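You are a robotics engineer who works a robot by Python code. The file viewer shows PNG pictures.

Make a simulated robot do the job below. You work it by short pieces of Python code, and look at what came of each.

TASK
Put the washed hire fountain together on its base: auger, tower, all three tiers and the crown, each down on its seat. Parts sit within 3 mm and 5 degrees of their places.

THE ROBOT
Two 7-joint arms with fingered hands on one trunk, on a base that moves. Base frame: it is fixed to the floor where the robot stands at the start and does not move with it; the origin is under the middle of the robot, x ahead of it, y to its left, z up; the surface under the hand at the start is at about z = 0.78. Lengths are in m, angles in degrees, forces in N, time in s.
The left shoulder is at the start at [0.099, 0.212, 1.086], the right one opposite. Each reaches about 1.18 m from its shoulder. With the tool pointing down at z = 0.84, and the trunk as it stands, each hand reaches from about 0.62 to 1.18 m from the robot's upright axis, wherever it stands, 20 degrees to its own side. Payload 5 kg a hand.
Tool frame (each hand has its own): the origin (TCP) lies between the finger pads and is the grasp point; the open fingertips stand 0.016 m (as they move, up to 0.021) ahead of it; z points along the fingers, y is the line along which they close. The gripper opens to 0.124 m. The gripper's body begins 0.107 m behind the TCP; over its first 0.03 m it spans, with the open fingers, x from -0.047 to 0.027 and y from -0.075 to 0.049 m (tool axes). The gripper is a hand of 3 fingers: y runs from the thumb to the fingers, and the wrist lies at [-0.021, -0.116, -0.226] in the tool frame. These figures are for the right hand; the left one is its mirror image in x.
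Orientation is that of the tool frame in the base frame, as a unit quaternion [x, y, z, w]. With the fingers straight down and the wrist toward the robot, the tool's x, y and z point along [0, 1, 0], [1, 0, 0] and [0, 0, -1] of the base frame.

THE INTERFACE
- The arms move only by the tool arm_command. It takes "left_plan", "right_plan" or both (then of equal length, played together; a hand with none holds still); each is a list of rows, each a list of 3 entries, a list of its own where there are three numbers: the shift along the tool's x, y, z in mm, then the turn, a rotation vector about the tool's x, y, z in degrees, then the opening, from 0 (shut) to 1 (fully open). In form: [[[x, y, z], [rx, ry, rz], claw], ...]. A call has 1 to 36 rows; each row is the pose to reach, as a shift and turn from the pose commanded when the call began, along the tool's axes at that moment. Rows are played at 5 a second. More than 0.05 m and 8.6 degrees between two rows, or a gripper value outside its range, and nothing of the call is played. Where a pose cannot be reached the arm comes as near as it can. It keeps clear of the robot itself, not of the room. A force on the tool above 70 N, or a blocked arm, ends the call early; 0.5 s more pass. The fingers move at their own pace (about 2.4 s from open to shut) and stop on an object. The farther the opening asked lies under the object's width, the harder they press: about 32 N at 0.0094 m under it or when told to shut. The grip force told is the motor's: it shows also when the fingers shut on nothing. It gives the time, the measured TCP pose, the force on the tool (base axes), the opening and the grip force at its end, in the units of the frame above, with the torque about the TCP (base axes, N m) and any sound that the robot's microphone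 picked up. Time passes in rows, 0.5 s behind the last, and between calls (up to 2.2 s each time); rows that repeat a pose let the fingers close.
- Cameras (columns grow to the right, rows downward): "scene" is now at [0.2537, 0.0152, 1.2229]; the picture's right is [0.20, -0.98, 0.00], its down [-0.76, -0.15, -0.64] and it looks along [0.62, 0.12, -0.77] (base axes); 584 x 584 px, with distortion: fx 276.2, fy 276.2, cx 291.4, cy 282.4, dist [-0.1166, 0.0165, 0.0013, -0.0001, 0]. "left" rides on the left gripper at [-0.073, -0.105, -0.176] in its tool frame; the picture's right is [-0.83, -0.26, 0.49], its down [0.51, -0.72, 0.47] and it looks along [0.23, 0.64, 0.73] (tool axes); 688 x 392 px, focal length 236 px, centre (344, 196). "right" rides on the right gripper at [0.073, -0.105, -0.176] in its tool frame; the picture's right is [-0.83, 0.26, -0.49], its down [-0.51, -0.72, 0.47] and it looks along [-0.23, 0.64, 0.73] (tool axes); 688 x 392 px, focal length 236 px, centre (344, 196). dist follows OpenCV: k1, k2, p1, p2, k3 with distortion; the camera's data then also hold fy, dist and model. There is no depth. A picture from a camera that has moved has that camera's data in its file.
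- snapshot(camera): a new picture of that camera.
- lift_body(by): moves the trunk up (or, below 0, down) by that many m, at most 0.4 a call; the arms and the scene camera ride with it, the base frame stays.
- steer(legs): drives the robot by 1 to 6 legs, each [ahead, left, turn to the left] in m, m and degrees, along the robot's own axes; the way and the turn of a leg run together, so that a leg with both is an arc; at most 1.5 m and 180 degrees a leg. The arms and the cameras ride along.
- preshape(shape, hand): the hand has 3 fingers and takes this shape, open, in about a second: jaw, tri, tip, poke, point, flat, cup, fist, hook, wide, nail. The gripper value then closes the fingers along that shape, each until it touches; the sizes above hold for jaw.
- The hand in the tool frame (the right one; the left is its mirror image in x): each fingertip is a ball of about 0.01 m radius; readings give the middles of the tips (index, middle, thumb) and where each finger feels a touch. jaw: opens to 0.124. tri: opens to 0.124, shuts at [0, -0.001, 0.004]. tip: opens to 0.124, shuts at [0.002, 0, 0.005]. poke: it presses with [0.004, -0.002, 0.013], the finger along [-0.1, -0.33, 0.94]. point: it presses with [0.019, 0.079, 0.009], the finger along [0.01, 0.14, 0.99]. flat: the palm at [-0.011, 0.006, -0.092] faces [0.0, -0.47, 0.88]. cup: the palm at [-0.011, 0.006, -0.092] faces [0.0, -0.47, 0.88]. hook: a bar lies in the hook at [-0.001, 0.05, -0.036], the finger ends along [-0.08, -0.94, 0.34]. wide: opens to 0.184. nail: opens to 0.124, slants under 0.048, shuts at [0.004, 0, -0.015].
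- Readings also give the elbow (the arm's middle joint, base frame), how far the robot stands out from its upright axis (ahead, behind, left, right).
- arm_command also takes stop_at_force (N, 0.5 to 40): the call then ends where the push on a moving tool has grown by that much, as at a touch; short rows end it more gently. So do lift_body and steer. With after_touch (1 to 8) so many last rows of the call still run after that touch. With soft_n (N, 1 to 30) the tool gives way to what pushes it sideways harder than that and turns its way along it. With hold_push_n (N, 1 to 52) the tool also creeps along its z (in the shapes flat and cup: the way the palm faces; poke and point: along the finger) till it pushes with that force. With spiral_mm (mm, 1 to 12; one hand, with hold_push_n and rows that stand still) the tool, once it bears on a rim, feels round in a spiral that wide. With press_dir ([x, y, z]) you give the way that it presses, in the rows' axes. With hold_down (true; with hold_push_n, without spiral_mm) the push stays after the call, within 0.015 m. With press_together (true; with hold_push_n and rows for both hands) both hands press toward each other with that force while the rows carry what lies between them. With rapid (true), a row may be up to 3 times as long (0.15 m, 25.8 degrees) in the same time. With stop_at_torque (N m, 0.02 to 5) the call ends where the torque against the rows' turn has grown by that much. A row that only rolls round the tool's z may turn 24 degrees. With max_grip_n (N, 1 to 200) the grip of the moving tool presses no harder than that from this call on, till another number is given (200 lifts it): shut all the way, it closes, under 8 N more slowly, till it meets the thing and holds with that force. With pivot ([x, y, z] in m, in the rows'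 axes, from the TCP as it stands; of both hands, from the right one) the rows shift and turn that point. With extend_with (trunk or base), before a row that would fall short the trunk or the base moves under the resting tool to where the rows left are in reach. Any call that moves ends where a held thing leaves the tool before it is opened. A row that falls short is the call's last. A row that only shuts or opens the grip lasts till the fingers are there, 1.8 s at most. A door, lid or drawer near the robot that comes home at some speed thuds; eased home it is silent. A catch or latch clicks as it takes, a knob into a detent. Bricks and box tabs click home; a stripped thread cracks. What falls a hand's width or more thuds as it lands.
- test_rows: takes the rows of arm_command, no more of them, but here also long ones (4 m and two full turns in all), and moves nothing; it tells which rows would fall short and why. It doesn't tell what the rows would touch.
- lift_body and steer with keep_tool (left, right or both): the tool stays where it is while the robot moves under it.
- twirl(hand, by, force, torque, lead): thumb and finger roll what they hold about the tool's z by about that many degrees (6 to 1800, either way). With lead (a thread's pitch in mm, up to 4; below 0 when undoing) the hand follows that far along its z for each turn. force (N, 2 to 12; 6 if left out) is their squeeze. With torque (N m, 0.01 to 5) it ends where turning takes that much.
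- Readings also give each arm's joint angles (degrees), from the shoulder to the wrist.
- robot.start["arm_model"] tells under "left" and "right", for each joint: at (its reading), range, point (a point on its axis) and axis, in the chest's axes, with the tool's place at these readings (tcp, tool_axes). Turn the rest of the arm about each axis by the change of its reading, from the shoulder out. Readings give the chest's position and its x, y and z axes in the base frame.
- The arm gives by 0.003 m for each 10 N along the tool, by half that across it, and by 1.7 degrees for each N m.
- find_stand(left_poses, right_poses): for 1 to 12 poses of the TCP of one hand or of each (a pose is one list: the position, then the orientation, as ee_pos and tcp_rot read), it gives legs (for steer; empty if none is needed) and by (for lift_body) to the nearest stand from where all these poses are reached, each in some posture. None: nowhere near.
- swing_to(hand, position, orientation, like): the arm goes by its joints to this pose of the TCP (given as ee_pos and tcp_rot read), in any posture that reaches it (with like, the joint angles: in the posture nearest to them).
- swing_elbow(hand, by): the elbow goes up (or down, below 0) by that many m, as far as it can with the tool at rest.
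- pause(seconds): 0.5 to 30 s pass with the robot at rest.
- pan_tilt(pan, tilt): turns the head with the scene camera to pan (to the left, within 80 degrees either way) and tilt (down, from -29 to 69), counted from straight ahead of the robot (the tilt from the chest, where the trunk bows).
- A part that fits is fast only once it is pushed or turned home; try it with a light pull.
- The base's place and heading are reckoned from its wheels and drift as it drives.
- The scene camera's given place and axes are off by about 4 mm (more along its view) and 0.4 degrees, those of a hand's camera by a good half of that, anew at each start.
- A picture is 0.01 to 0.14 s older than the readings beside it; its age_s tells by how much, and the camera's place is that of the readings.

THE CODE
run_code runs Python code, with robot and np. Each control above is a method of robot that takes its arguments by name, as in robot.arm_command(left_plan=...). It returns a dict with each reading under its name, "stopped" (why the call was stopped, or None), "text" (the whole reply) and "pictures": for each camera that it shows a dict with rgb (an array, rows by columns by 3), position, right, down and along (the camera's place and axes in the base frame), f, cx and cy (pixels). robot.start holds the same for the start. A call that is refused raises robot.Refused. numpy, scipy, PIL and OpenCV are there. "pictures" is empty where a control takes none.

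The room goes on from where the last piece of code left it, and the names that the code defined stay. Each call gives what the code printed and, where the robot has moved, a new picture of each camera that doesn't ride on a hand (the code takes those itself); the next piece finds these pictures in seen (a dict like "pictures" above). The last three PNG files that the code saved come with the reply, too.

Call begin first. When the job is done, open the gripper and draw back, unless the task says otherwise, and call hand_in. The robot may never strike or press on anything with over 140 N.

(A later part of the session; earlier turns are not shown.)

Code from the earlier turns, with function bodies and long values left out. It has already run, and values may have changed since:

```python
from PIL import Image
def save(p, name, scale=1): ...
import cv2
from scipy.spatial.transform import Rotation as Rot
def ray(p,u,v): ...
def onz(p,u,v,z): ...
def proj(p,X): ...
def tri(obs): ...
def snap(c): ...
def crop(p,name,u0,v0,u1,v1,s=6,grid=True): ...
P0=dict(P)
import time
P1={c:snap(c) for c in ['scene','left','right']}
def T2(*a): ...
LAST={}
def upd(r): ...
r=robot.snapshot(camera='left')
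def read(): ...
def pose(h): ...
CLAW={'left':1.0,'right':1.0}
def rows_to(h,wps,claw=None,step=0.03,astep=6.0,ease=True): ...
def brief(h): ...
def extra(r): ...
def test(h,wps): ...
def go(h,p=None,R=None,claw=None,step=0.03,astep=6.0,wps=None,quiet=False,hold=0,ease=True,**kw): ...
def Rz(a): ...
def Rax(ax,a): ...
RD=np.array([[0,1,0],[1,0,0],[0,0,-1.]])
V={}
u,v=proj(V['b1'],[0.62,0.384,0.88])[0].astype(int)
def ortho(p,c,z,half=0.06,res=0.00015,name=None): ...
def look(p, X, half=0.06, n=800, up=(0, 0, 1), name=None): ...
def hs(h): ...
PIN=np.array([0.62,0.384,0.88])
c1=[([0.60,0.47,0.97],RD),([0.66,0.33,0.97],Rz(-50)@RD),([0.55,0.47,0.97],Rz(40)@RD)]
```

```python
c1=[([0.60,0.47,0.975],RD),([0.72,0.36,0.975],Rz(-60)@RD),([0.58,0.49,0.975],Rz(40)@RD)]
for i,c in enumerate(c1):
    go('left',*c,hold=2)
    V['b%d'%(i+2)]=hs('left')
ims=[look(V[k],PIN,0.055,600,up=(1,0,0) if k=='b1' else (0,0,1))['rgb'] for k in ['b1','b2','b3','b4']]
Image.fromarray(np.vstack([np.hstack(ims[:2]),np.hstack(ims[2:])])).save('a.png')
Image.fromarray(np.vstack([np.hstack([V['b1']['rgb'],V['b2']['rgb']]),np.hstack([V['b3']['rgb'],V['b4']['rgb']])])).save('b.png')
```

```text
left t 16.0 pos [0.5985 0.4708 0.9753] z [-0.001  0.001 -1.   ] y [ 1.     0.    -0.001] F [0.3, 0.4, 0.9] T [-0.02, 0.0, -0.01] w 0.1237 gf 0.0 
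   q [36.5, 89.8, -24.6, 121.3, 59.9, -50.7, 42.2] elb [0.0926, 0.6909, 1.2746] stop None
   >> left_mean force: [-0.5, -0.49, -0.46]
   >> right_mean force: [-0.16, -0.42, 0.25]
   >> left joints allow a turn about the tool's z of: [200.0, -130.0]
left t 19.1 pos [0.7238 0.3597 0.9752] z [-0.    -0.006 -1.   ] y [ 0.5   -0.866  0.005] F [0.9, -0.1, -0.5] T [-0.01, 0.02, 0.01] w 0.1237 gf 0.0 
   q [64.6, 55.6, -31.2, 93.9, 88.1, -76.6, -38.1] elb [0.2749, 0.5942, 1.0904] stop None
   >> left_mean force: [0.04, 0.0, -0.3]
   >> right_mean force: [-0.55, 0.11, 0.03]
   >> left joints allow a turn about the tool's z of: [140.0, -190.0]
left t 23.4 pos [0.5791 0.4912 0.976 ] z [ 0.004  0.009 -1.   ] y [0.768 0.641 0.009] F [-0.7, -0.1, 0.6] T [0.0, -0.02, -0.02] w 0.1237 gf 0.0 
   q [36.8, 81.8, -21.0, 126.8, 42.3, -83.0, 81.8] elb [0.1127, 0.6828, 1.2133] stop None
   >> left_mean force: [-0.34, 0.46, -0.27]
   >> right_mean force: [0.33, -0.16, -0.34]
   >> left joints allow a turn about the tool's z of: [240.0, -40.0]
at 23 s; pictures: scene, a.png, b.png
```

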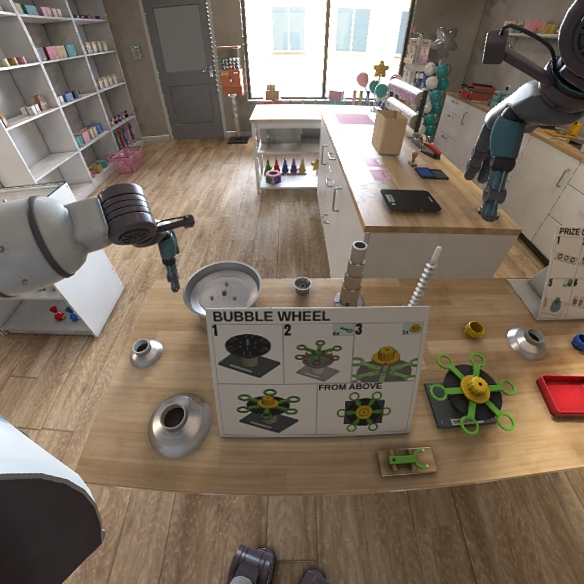

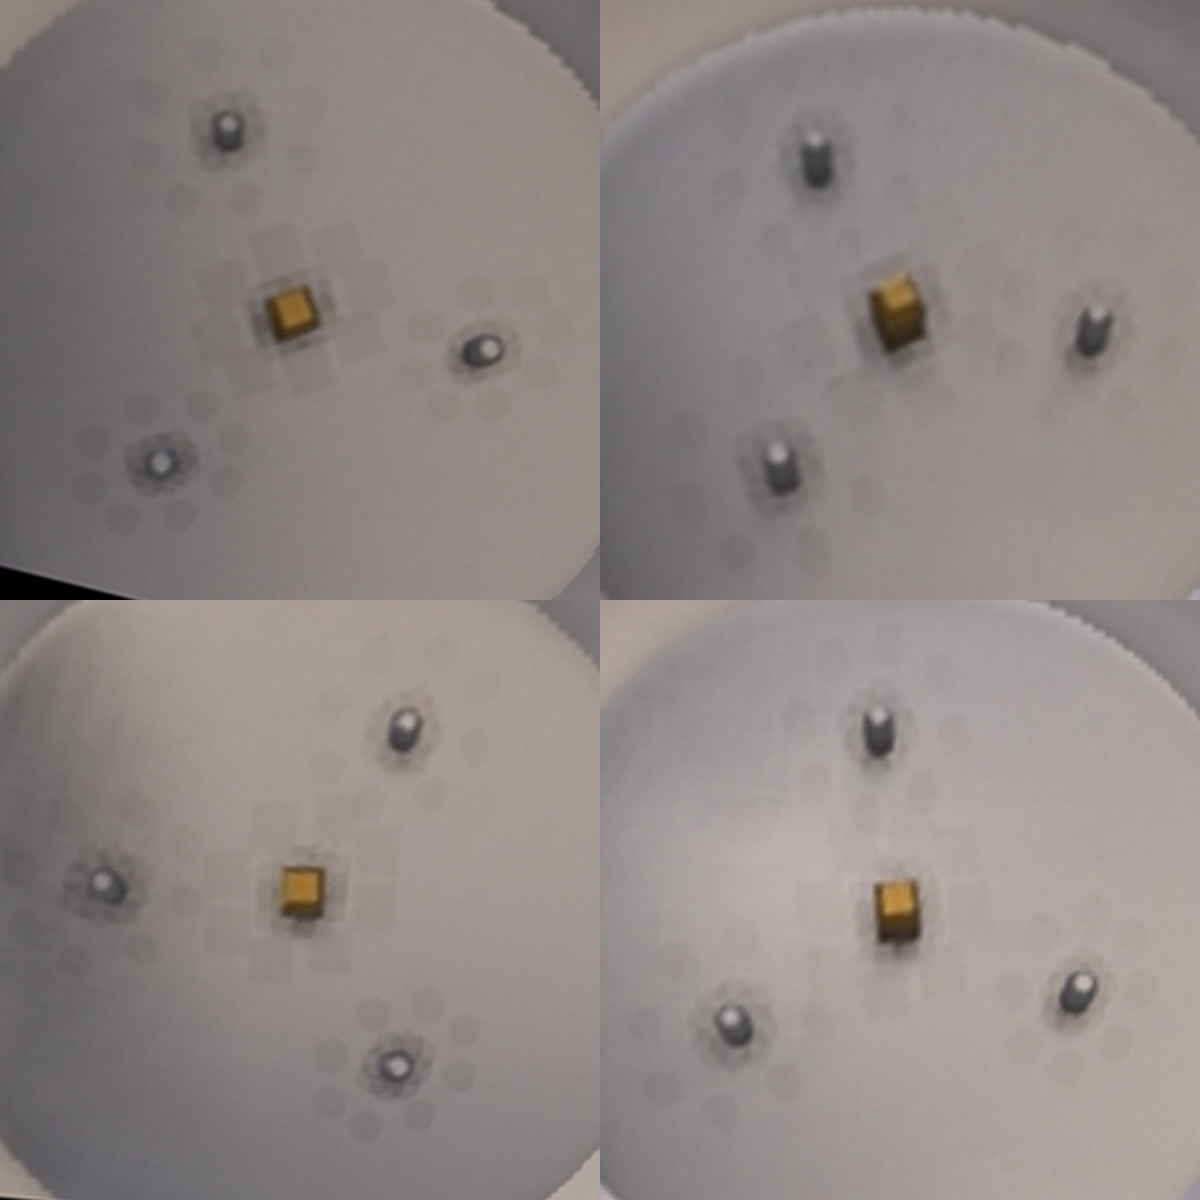

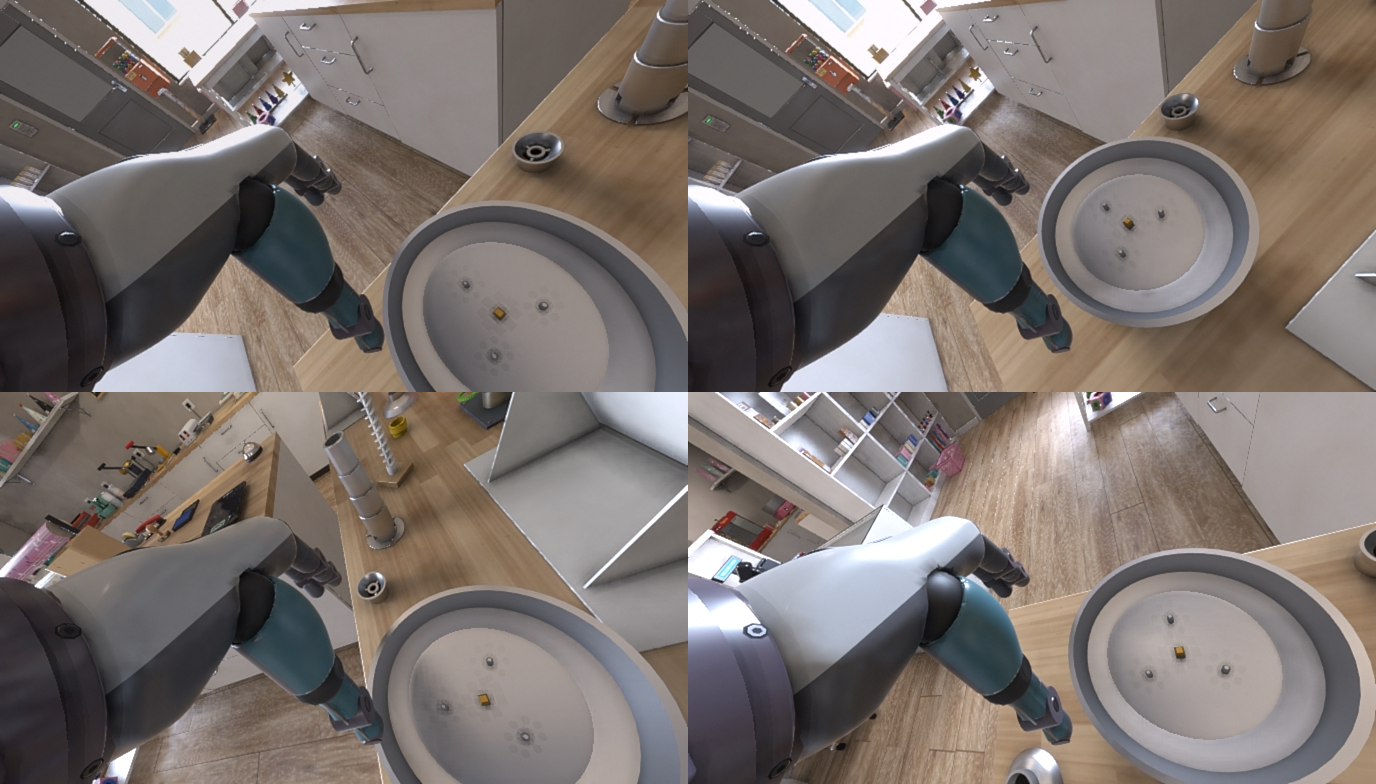

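```python
from scipy.optimize import least_squares
Q={k:look(V[k],PIN,0.055,600,up=(1,0,0) if k=='b1' else (0,0,1)) for k in ['b1','b2','b3','b4']}
obs={'b1':[(292,307),(228,124),(489,348),(161,463)],'b2':[(298,293),(216,141),(498,314),(178,453)],
'b3':[(302,288),(408,121),(102,282),(397,467)],'b4':[(297,297),(279,116),(483,385),(129,418)]}
def v2p(q,p,u,v):
    o,d=ray(q,u,v); return proj(p,o+d)[0]
ref=[onz(Q['b1'],u,v,0.885) for u,v in obs['b1']]
OB=[]
for k in obs:
    for u,v in obs[k]:
        X=onz(Q[k],u,v,0.885); j=int(np.argmin([np.linalg.norm(X-r) for r in ref]))
        OB.append((k,j,v2p(Q[k],V[k],u,v)))
for j in range(4):
    print(j,tri([(V[k],*uv) for k,jj,uv in OB if jj==j]))
def corr(p,c):
    B=np.stack([p['right'],p['down'],p['along']],1)
    U,_,Wt=np.linalg.svd(B); B=U@Wt
    q=dict(p); q['position']=np.array(p['position'])+B@c[:3]
    B2=B@Rot.from_rotvec(c[3:6]).as_matrix()
    q['right'],q['down'],q['along']=B2[:,0],B2[:,1],B2[:,2]
    return q
def res(x):
    c=x[:6]; X=x[6:].reshape(-1,3)
    r=[(proj(corr(V[k],c),X[j])[0]-uv)/0.3 for k,j,uv in OB]
    return np.concatenate(r+[c[:3]/0.002,c[3:]/np.radians(0.25)])
s=least_squares(res,np.concatenate([np.zeros(6),np.ravel(ref)]),x_scale=0.001)
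print(s.x[:3]*1000,np.degrees(s.x[3:6])); X=s.x[6:].reshape(-1,3); print(X); print(s.fun.round(1))
print(np.sqrt(np.diag(np.linalg.inv(s.jac.T@s.jac)))*1000)
for j in (1,2,3):
    d=X[j]-X[0]; print(np.hypot(*d[:2]),np.degrees(np.arctan2(d[1],d[0])))
```

```text
0 (array([0.6191, 0.3842, 0.8854]), [0.0017184091954131557, 0.0002586574992651933, 0.0020965303580901757, 0.00016376625193976736])
1 (array([0.653 , 0.396 , 0.8839]), [0.0017544862094869224, 0.0004338802808416848, 0.0021565953454066138, 0.00019585721628835362])
2 (array([0.612 , 0.3483, 0.8832]), [0.0016429136677145512, 0.0005444434574842055, 0.002404972510968334, 0.0005440158927384072])
3 (array([0.5913, 0.4079, 0.8837]), [0.0015495890856412609, 0.00038589642700409635, 0.0023040362043807907, 0.0005872270397733821])
[ 0.812   2.0628 -3.0761] [ 0.5401 -0.165  -0.6931]
[[0.618  0.3826 0.8905]
 [0.6513 0.3944 0.8897]
 [0.6113 0.347  0.8882]
 [0.5905 0.4057 0.8882]]
[ 2.1 -2.6  0.9 -3.1  1.8 -3.   0.8 -3.  -0.7 -2.   0.4 -2.   0.3 -1.9  0.5 -2.2 -0.7  1.7  0.1  2.6  0.   0.9  1.   2.2 -2.1  3.4 -2.3  3.3 -1.8
  2.1 -0.7  2.5  0.4  1.  -1.5  2.2 -0.7 -2.8]
[1.312  1.2617 1.5379 3.0732 3.2982 2.6308 0.2111 0.1639 2.1739 0.331  0.2041 2.2559 0.1925 0.1815 2.1579 0.1831 0.1695 2.1464]
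0.03530321928596941 19.49588105627624
0.03622510265302102 -100.66188700989304
0.035898109542538366 139.95897778686557
at 23 s; pictures: none, as the robot has not moved
```

```python
go('left',wps=[([0.66,0.44,1.05],RD),([0.80,0.30,1.0],RD),([0.82,0.29,0.93],RD)],hold=2)
V['c1']=hs('left')
go('left',[0.80,0.20,1.03],Rz(-15)@RD,hold=2)
V['t1']=hs('left')
save(V['c1'],'a.png',2); save(V['t1'],'b.png',2)
look(V['c1'],[0.787,0.208,0.80],0.04,800,name='c.png');
```

```text
left t 28.7 pos [0.8182 0.2883 0.9296] z [-0.003 -0.    -1.   ] y [ 1.     0.004 -0.003] F [0.2, 0.0, 0.2] T [0.01, -0.01, 0.0] w 0.1237 gf 0.1 
   q [66.9, 43.5, -38.9, 97.1, 38.9, -76.1, 33.8] elb [0.3296, 0.5258, 1.0421] stop None
   >> left_mean force: [0.07, 0.19, -0.24]
   >> right_mean force: [0.03, -0.37, -0.41]
   >> left joints allow a turn about the tool's z of: [190.0, -140.0]
left t 30.5 pos [0.8007 0.2006 1.0311] z [ 0.001 -0.004 -1.   ] y [ 0.966 -0.258  0.002] F [0.0, -0.2, 0.3] T [0.02, 0.0, -0.01] w 0.1237 gf 0.0 
   q [74.8, 39.9, -39.1, 101.9, 47.8, -83.1, 24.9] elb [0.3761, 0.4997, 1.0716] stop None
   >> left_mean force: [0.4, -0.02, 0.09]
   >> right_mean force: [-0.11, 0.22, 0.15]
   >> left joints allow a turn about the tool's z of: [190.0, -160.0]
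at 31 s; pictures: scene, a.png, b.png, c.png
```

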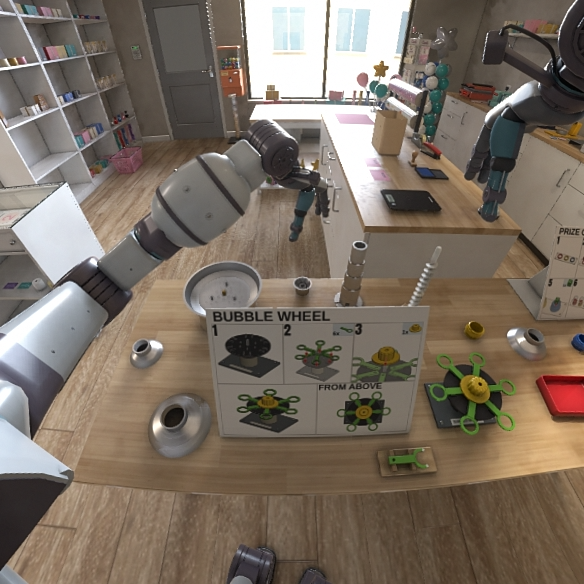

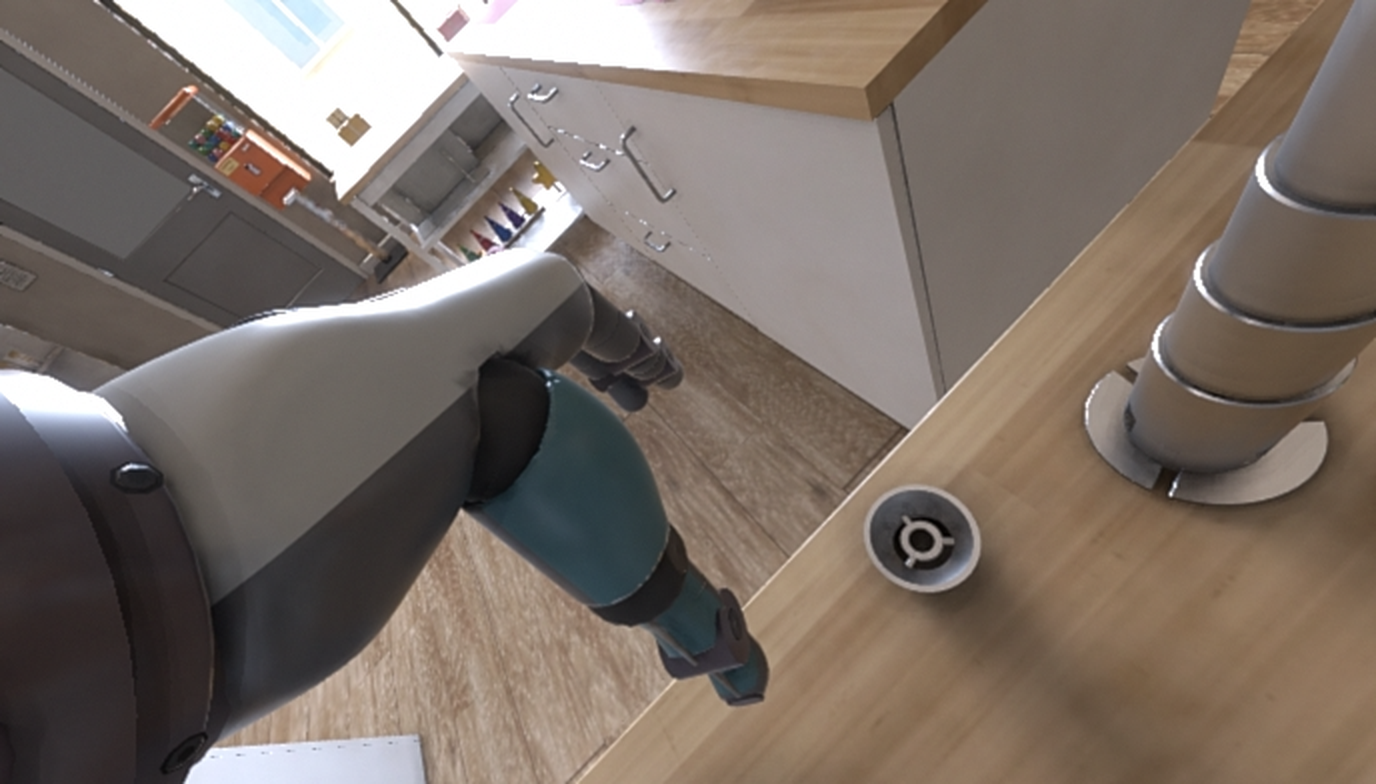

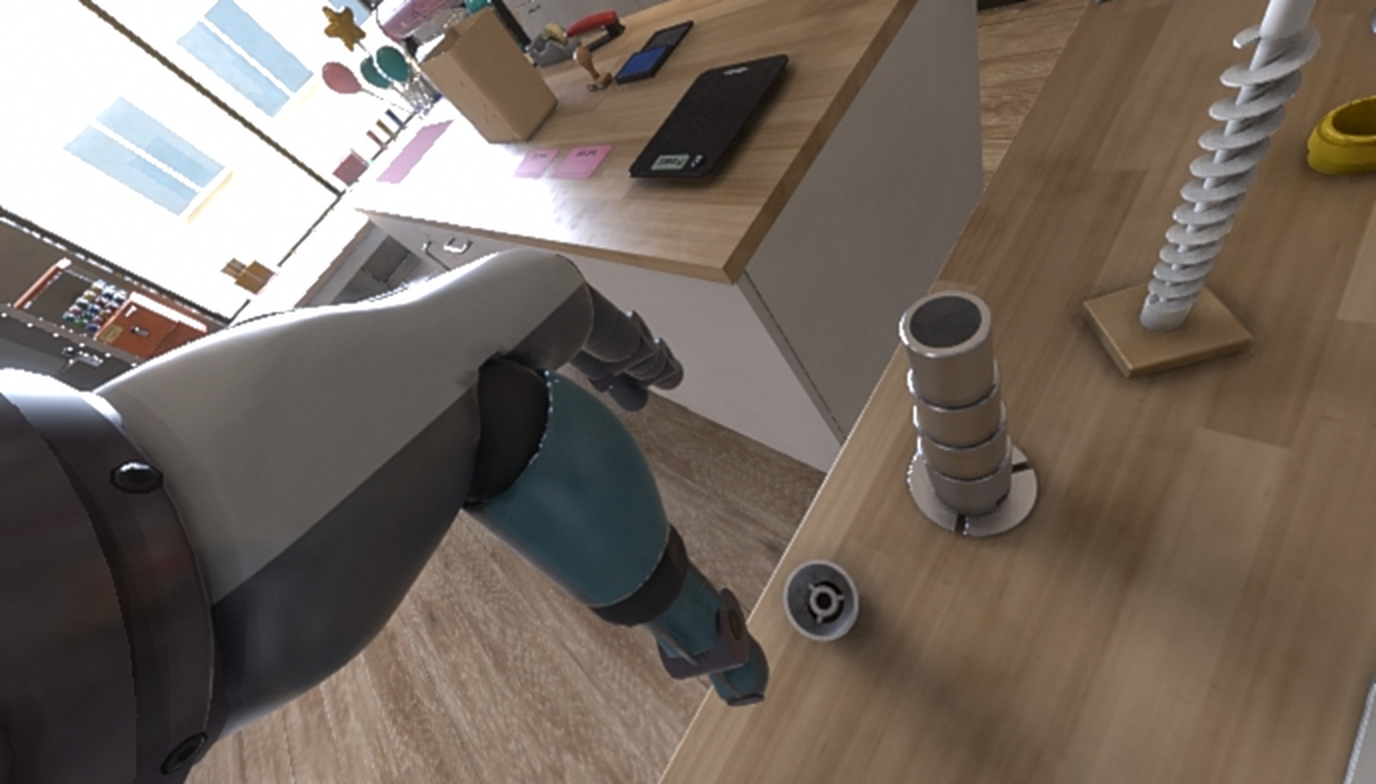

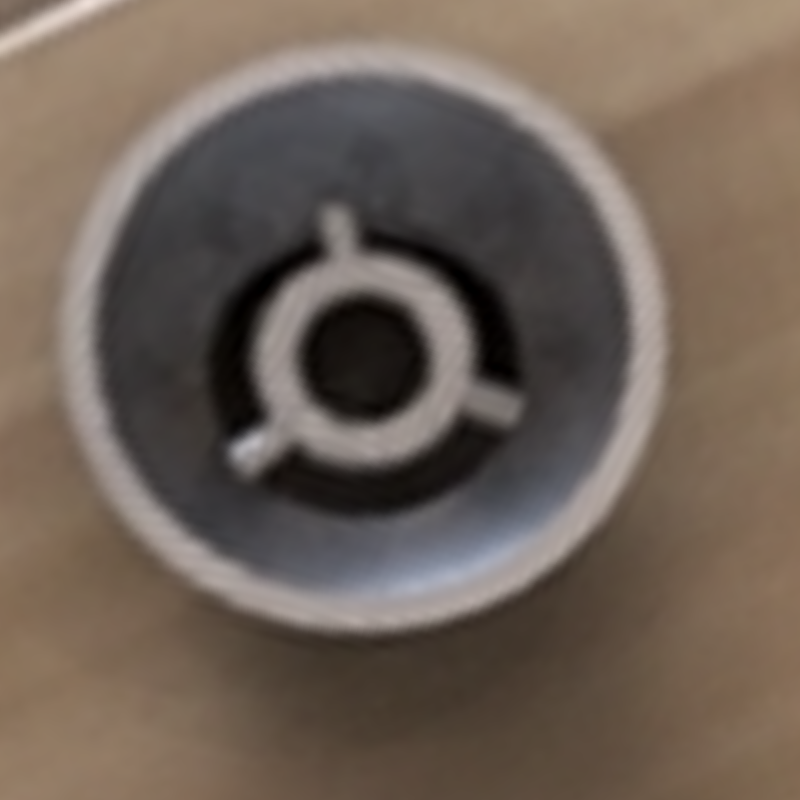

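```python
go('left',[0.68,0.48,1.12],RD)
go('right',[0.78,-0.23,1.08],RD,hold=2)
V['a1']=hs('right')
go('right',[0.84,-0.05,1.12],RD,hold=2)
V['a2']=hs('right')
save(V['a1'],'a.png',2); save(V['a2'],'b.png',2)
look(V['a1'],[0.786,-0.125,0.93],0.14,1000,name='c.png');
```

```text
left t 33.5 pos [0.6812 0.4819 1.1202] z [-0.004  0.001 -1.   ] y [ 1.    -0.003 -0.004] F [-0.3, -0.1, -0.1] T [0.0, -0.01, 0.01] w 0.1237 gf 0.0 
   q [61.3, 71.6, -20.5, 109.9, 66.0, -79.6, 25.6] elb [0.1868, 0.6611, 1.1791] stop None
   >> left joints allow a turn about the tool's z of: [190.0, -150.0]
right t 36.1 pos [ 0.7801 -0.2312  1.0801] z [-0.001 -0.001 -1.   ] y [ 1.    -0.    -0.001] F [0.2, -0.1, -0.1] T [0.0, 0.0, 0.02] w 0.1236 gf 0.0 
   q [86.8, 48.5, -52.7, 106.8, 50.1, -85.7, 46.2] elb [0.3725, -0.55, 1.155] stop None
   >> left_mean force: [-0.4, -0.09, 0.13]
   >> right_mean force: [-0.41, -0.37, 0.39]
   >> right joints allow a turn about the tool's z of: [130.0, -200.0]
right t 38.5 pos [ 0.8393 -0.0508  1.1184] z [-0.001 -0.001 -1.   ] y [ 1.    -0.    -0.001] F [0.0, -0.6, 0.4] T [0.04, -0.01, -0.01] w 0.1236 gf 0.1 
   q [95.7, 27.2, -58.1, 93.8, 44.0, -92.6, 51.6] elb [0.4875, -0.4011, 1.1753] stop None
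   >> left_mean force: [-0.09, -0.19, -0.02]
   >> right_mean force: [0.1, -0.2, -0.08]
   >> right joints allow a turn about the tool's z of: [140.0, -150.0]
at 39 s; pictures: scene, a.png, b.png, c.png
```

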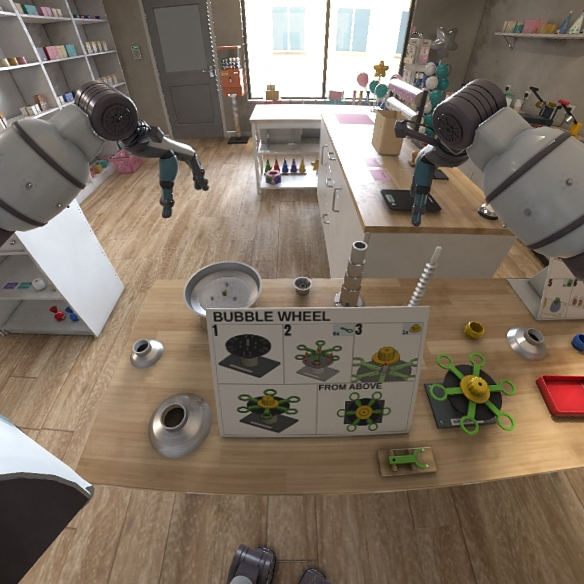

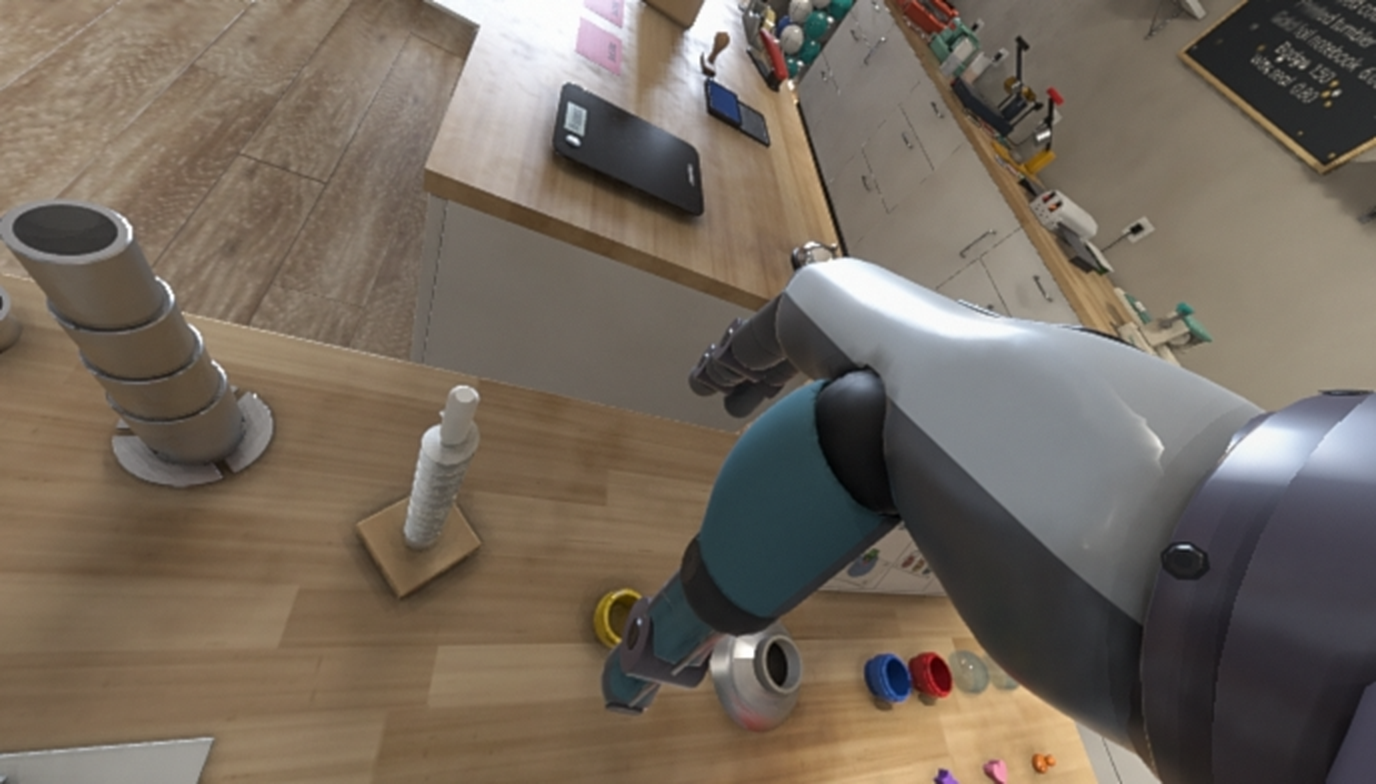

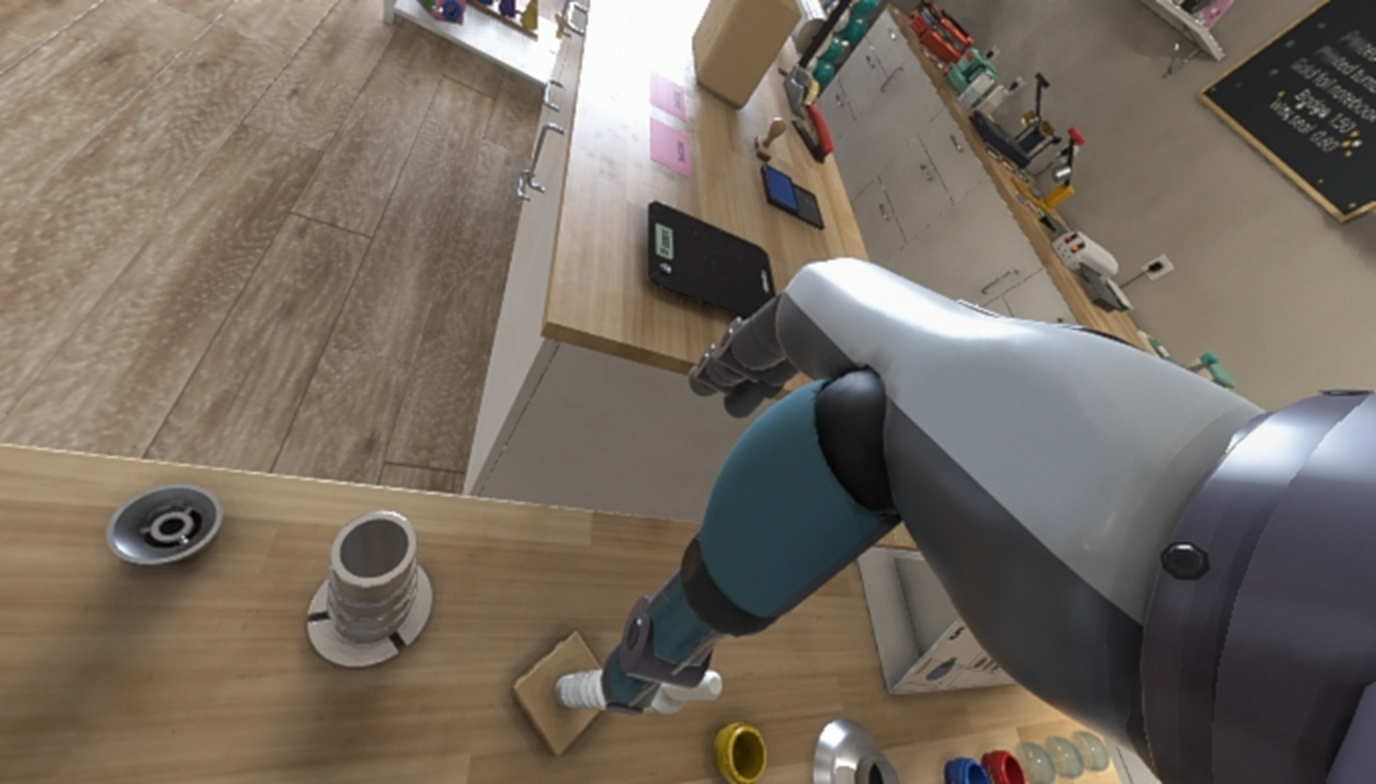

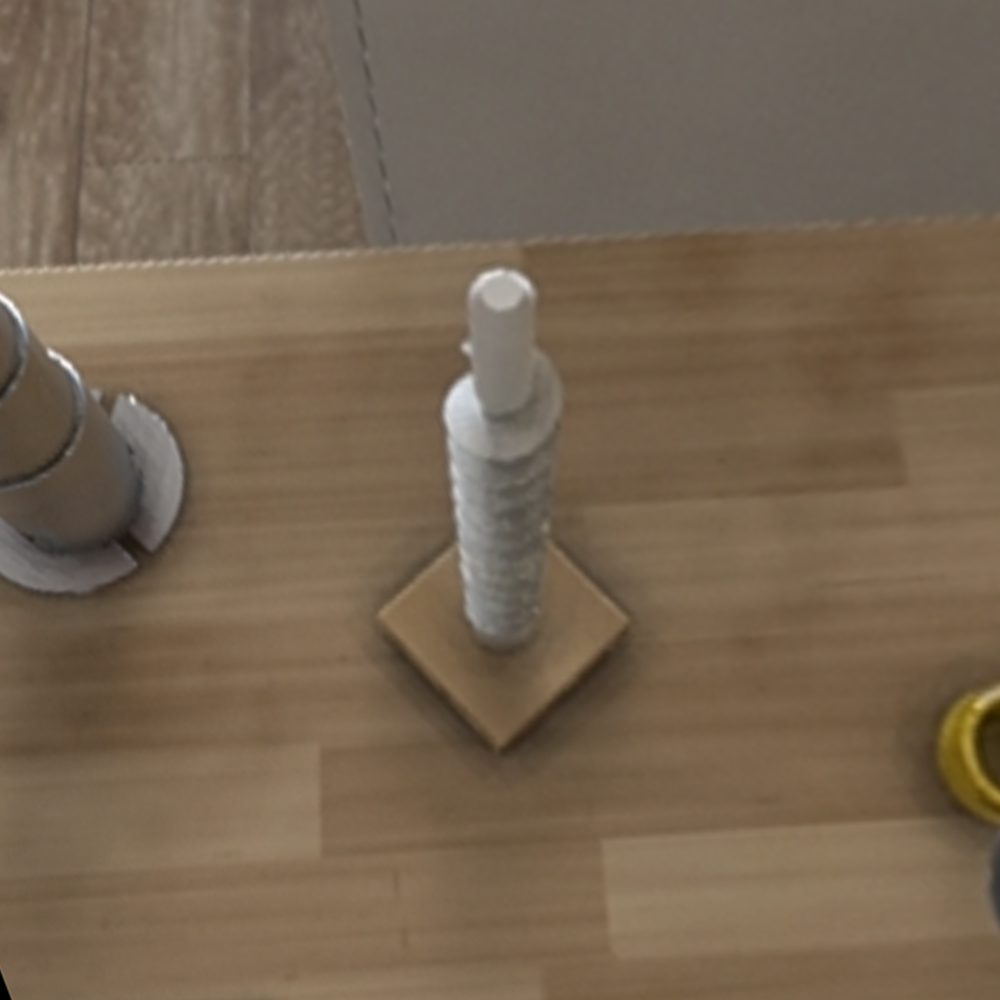

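```python
for c in ['left','right','scene']:
    P0[c]['hand']=c; P1[c]['hand']=c
    V['0'+c]=P0[c]; V['1'+c]=P1[c]
def handmask(h):
    m=np.full((392,688),255,np.uint8)
    poly=np.array([[0,178],[55,185],[120,148],[265,115],[300,130],[348,175],[345,200],[330,215],[345,270],[390,310],[390,360],[355,360],[320,335],[230,275],[110,375],[95,392],[0,392]])
    if h=='right': poly[:,0]=688-poly[:,0]
    cv2.fillPoly(m,[poly],0); return m
sift=cv2.SIFT_create(nfeatures=4000,contrastThreshold=0.015)
def feats(p):
    g=cv2.cvtColor(p['rgb'],cv2.COLOR_RGB2GRAY)
    m=handmask(p['hand']) if p['hand']!='scene' else np.full(g.shape,255,np.uint8)
    uv=[];D=[]
    # virtual views with upright axis and less perspective stretch
    for du,dv in [(0.15,0.3),(0.5,0.3),(0.85,0.3),(0.15,0.75),(0.5,0.75),(0.85,0.75)]:
        o,d=ray(p,du*g.shape[1],dv*g.shape[0])
        up=(0,0,1) if abs(d[2])<0.9 else (1,0,0)
        q=look(p,o+d,0.55,520,up=up)
        pm=dict(p); pm['rgb']=m
        mm=(look(pm,o+d,0.55,520,up=up)['rgb']>250).astype(np.uint8)*255
        mm=cv2.erode(mm,np.ones((9,9),np.uint8))
        k,ds=sift.detectAndCompute(cv2.cvtColor(q['rgb'],cv2.COLOR_RGB2GRAY),mm)
        if ds is None: continue
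        pts=np.array([kk.pt for kk in k])+0.5-0.25
        W=o+q['along']+((pts[:,0]-q['cx'])/q['f'])[:,None]*q['right']+((pts[:,1]-q['cy'])/q['f'])[:,None]*q['down']
        w=proj(p,W)
        cell=(np.clip((w[:,0]/g.shape[1]-0.325)//0.35+1,0,2)==[0.15,0.5,0.85].index(du))&((w[:,1]/g.shape[0]>0.525)==(dv>0.5))
        uv.append(w[cell]); D.append(ds[cell])
    D=np.vstack(D); D=np.sqrt(D/D.sum(1,keepdims=True))
    return np.vstack(uv),D.astype(np.float32)
FE={k:feats(V[k]) for k in V}
print({k:len(FE[k][0]) for k in FE})
def rays(p,uv):
    if 'dist' in p:
        K=np.array([[p['f'],0,p['cx']],[0,p.get('fy',p['f']),p['cy']],[0,0,1]])
        xy=cv2.undistortPointsIter(uv.reshape(-1,1,2).astype(float),K,np.array(p['dist'],float),None,None,(3,100,1e-9))[:,0]
    else: xy=(uv-[p['cx'],p['cy']])/p['f']
    d=np.c_[xy,np.ones(len(xy))]; return d/np.linalg.norm(d,axis=1,keepdims=True)
def Bm(p):
    B=np.stack([p['right'],p['down'],p['along']],1); U,_,Wt=np.linalg.svd(B); return U@Wt
bf=cv2.BFMatcher()
def match(a,b):
    m=bf.knnMatch(FE[a][1],FE[b][1],k=2)
    m=[x for x,y in m if x.distance<0.75*y.distance]
    if len(m)<5: return None
    da=rays(V[a],FE[a][0][[x.queryIdx for x in m]]); db=rays(V[b],FE[b][0][[x.trainIdx for x in m]])
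    wa=da@Bm(V[a]).T; wb=db@Bm(V[b]).T; t=V[b]['position']-V[a]['position']; t/=np.linalg.norm(t)
    e=np.cross(wa,wb)@t/np.sqrt(np.sum(np.cross(wa,t)**2,1)+np.sum(np.cross(wb,t)**2,1))
    ok=np.abs(e)<0.025
    return da[ok],db[ok]
ks=list(V); MT={}
for i,a in enumerate(ks):
    for b in ks[i+1:]:
        m=match(a,b)
        if m is not None and len(m[0])>=12: MT[a,b]=m
print({k:len(v[0]) for k,v in MT.items()})
```

```text
{'b1': 2318, 'b2': 2055, 'b3': 2210, 'b4': 4244, 'c1': 2271, 't1': 2434, 'a1': 2296, 'a2': 3201, '0left': 2128, '1left': 2788, '0right': 2403, '1right': 3278, '0scene': 6218, '1scene': 7960}
{('b1', 'b2'): 360, ('b1', 'b3'): 118, ('b1', 'b4'): 119, ('b1', 'c1'): 379, ('b1', 't1'): 81, ('b1', 'a1'): 88, ('b1', 'a2'): 188, ('b1', '0left'): 277, ('b1', '1left'): 280, ('b1', '0right'): 45, ('b1', '1right'): 177, ('b1', '0scene'): 35, ('b1', '1scene'): 111, ('b2', 'b3'): 25, ('b2', 'b4'): 48, ('b2', 'c1'): 155, ('b2', 't1'): 23, ('b2', 'a1'): 12, ('b2', 'a2'): 20, ('b2', '0left'): 289, ('b2', '1left'): 203, ('b2', '0right'): 17, ('b2', '1right'): 22, ('b2', '0scene'): 37, ('b2', '1scene'): 92, ('b3', 'b4'): 132, ('b3', 'c1'): 60, ('b3', 't1'): 19, ('b3', 'a1'): 95, ('b3', 'a2'): 141, ('b3', '0left'): 28, ('b3', '1left'): 49, ('b3', '0right'): 87, ('b3', '1right'): 108, ('b3', '0scene'): 13, ('b3', '1scene'): 13, ('b4', 'c1'): 119, ('b4', 't1'): 271, ('b4', 'a1'): 145, ('b4', 'a2'): 259, ('b4', '0left'): 33, ('b4', '1left'): 63, ('b4', '0right'): 191, ('b4', '1right'): 312, ('b4', '0scene'): 89, ('b4', '1scene'): 266, ('c1', 't1'): 149, ('c1', 'a1'): 82, ('c1', 'a2'): 199, ('c1', '0left'): 168, ('c1', '1left'): 170, ('c1', '0right'): 27, ('c1', '1right'): 147, ('c1', '0scene'): 34, ('c1', '1scene'): 74, ('t1', 'a1'): 80, ('t1', 'a2'): 244, ('t1', '0left'):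 67, ('t1', '1left'): 122, ('t1', '0right'): 115, ('t1', '1right'): 214, ('t1', '0scene'): 44, ('t1', '1scene'): 86, ('a1', 'a2'): 536, ('a1', '0left'): 16, ('a1', '1left'): 73, ('a1', '0right'): 488, ('a1', '1right'): 542, ('a1', '1scene'): 54, ('a2', '0left'): 28, ('a2', '1left'): 137, ('a2', '0right'): 506, ('a2', '1right'): 813, ('a2', '0scene'): 24, ('a2', '1scene'): 84, ('0left', '1left'): 351, ('0left', '0right'): 21, ('0left', '1right'): 32, ('0left', '0scene'): 33, ('0left', '1scene'): 116, ('1left', '0right'): 60, ('1left', '1right'): 152, ('1left', '0scene'): 23, ('1left', '1scene'): 130, ('0right', '1right'): 602, ('0right', '0scene'): 30, ('0right', '1scene'): 99, ('1right', '0scene'): 27, ('1right', '1scene'): 133, ('0scene', '1scene'): 931}
at 39 s; pictures: none, as the robot has not moved
```

```python
def solveBA(ks,MT,sp=0.0005,sr=0.1,maxn=150,verbose=True):
    cams=['left','right','scene']; idx={k:i for i,k in enumerate(ks)}
    B0={k:Bm(V[k]) for k in ks}
    rng=np.random.default_rng(0)
    M={}
    for kk,(da,db) in MT.items():
        if kk[0] in idx and kk[1] in idx:
            s=rng.permutation(len(da))[:maxn]; M[kk]=(da[s],db[s])
    def poses(x):
        out={}
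        for k in ks:
            c=x[6*cams.index(V[k]['hand']):][:6]; e=x[18+6*idx[k]:][:6]
            out[k]=(V[k]['position']+B0[k]@c[:3]+e[:3], Rot.from_rotvec(e[3:]).as_matrix()@B0[k]@Rot.from_rotvec(c[3:]).as_matrix())
        return out
    def raw(x):
        ps=poses(x); r=[]
        for (a,b),(da,db) in M.items():
            wa=da@ps[a][1].T; wb=db@ps[b][1].T; t=ps[b][0]-ps[a][0]; t=t/np.linalg.norm(t)
            r.append(np.cross(wa,wb)@t/np.sqrt(np.sum(np.cross(wa,t)**2,1)+np.sum(np.cross(wb,t)**2,1)))
        return np.concatenate(r)
    pri=np.concatenate([[.002]*3,[np.radians(.2)]*3]*2+[[.004]*3,[np.radians(.35)]*3]+[[sp]*3,[np.radians(sr)]*3]*len(ks))
    x=np.zeros(len(pri))
    for it,sc in enumerate([0.01,0.005,0.003,0.002,0.0015,0.001,0.001,0.001]):
        r=raw(x); w=1/(1+(r/sc)**2)/0.0012
        J=np.stack([(raw(x+1e-6*np.eye(len(x))[i])-r)/1e-6 for i in range(len(x))],1)
        A=(J*w[:,None]).T@(J*w[:,None])+np.diag(1/pri**2); g=(J*w[:,None]).T@(r*w)+x/pri**2
        x=x-np.linalg.solve(A,g)
    sd=np.sqrt(np.diag(np.linalg.inv(A)))
    if verbose:
        print('median res px',np.median(np.abs(raw(x)))*236)
        for i,n in enumerate(cams+ks):
            v=x[6*i:6*i+6]; s=sd[6*i:6*i+6]
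            print(n,(v[:3]*1000).round(2),np.degrees(v[3:]).round(2),'sd',(s[:3]*1000).round(1),np.degrees(s[3:]).round(2))
    return x,poses(x)
t0=time.time()
x,PS=solveBA(ks,MT,sp=0.001,sr=0.15)
print(time.time()-t0)
```

```text
median res px 0.08227475601348812
left [ 0.42 -0.49 -0.11] [-0.16  0.17 -0.17] sd [1.  1.  1.1] [0.08 0.09 0.1 ]
right [ 1.34 -2.49 -0.51] [-0.02 -0.02  0.19] sd [1.1 1.1 1.2] [0.1  0.1  0.11]
scene [0.34 4.19 8.56] [-0.01 -0.09  0.11] sd [1.3 1.5 1.5] [0.12 0.12 0.13]
b1 [ 0.76 -0.64  0.03] [-0.   -0.    0.05] sd [0.5 0.5 0.5] [0.05 0.05 0.05]
b2 [ 0.68 -0.41  0.11] [-0.   -0.05 -0.04] sd [0.5 0.5 0.5] [0.06 0.05 0.05]
b3 [-0.54  0.3  -0.72] [ 0.02 -0.01 -0.07] sd [0.8 0.8 0.5] [0.09 0.08 0.05]
b4 [-0.94  0.57 -0.14] [-0.1  -0.05  0.14] sd [0.7 0.7 0.5] [0.08 0.08 0.05]
c1 [-0.37  0.   -0.03] [0.01 0.05 0.07] sd [0.5 0.6 0.6] [0.05 0.05 0.05]
t1 [ 0.18 -0.21 -0.2 ] [ 0.04 -0.   -0.  ] sd [0.5 0.6 0.5] [0.06 0.06 0.05]
a1 [-0.06 -0.4  -0.37] [ 0.04  0.08 -0.08] sd [0.6 0.6 0.6] [0.07 0.07 0.07]
a2 [0.29 0.05 0.58] [ 0.01 -0.05  0.02] sd [0.6 0.6 0.6] [0.07 0.07 0.07]
0left [-0.04  0.97  0.61] [-0.08  0.01 -0.04] sd [0.5 0.5 0.5] [0.05 0.05 0.05]
1left [-0.32 -0.64  0.38] [ 0.02  0.05 -0.03] sd [0.6 0.6 0.6] [0.05 0.05 0.05]
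0right [-0.11  0.11  0.79] [ 0.04 -0.03  0.02] sd [0.5 0.6 0.6] [0.07 0.07 0.07]
1right [ 0.33  0.3  -0.45] [-0.01 -0.01 -0.04] sd [0.6 0.6 0.6] [0.07 0.07 0.07]
0scene [ 0.   -0.17 -0.11] [ 0.01  0.01 -0.  ] sd [0.7 0.7 0.8] [0.1 0.1 0.1]
1scene [ 0.14  0.18 -0.47] [ 0.01 -0.   -0.  ] sd [0.7 0.7 0.8] [0.1 0.1 0.1]
8.913361310958862
at 39 s; pictures: none, as the robot has not moved
```

```python
CAL={n:x[6*i:6*i+6].copy() for i,n in enumerate(['left','right','scene'])}
def refined(k):
    q=dict(V[k]); o,B=PS[k]; q['position']=o; q['right'],q['down'],q['along']=B[:,0],B[:,1],B[:,2]; return q
W={k:refined(k) for k in ks}
XB=[]
for j in range(4):
    t=tri([(W[k],*uv) for k,jj,uv in OB if jj==j]); XB.append(t[0]); print(j,t[0],np.round(t[1],4))
for j in (1,2,3):
    d=XB[j]-XB[0]; print(np.hypot(*d[:2]),np.degrees(np.arctan2(d[1],d[0])))
TW=[0.789,0.059,0.895]
QT={k:look(W[k],TW,0.135,900) for k in ['0left','0right','a1','t1']}
Image.fromarray(np.hstack([QT[k]['rgb'][:,250:650] for k in QT])).save('a.png')
QA={k:look(W[k],[0.786,-0.125,0.93],0.16,1000) for k in ['1left','1scene','a1','t1','b3']}
Image.fromarray(np.hstack([QA[k]['rgb'][:,350:650] for k in QA])).save('b.png')
ims=[ortho(W[k],[0.789,0.059],0.784,0.055,0.0002) for k in ['0left','0right','a1','t1','a2','c1']]
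Image.fromarray(np.vstack([np.hstack(ims[:3]),np.hstack(ims[3:])])).save('c.png')
```

```text
0 [0.6181 0.3831 0.8874] [0.0006 0.0003 0.0001 0.0002]
1 [0.6516 0.3949 0.8859] [0.0005 0.0002 0.0002 0.0003]
2 [0.6112 0.3475 0.8852] [0.0004 0.0002 0.0003 0.0004]
3 [0.5905 0.4065 0.8857] [0.0003 0.0004 0.0004 0.0006]
0.03557781674832895 19.356898800663064
0.03631586808931101 -100.98081908740942
0.03613752425654641 139.72170690220597
at 39 s; pictures: a.png, b.png, c.png
```

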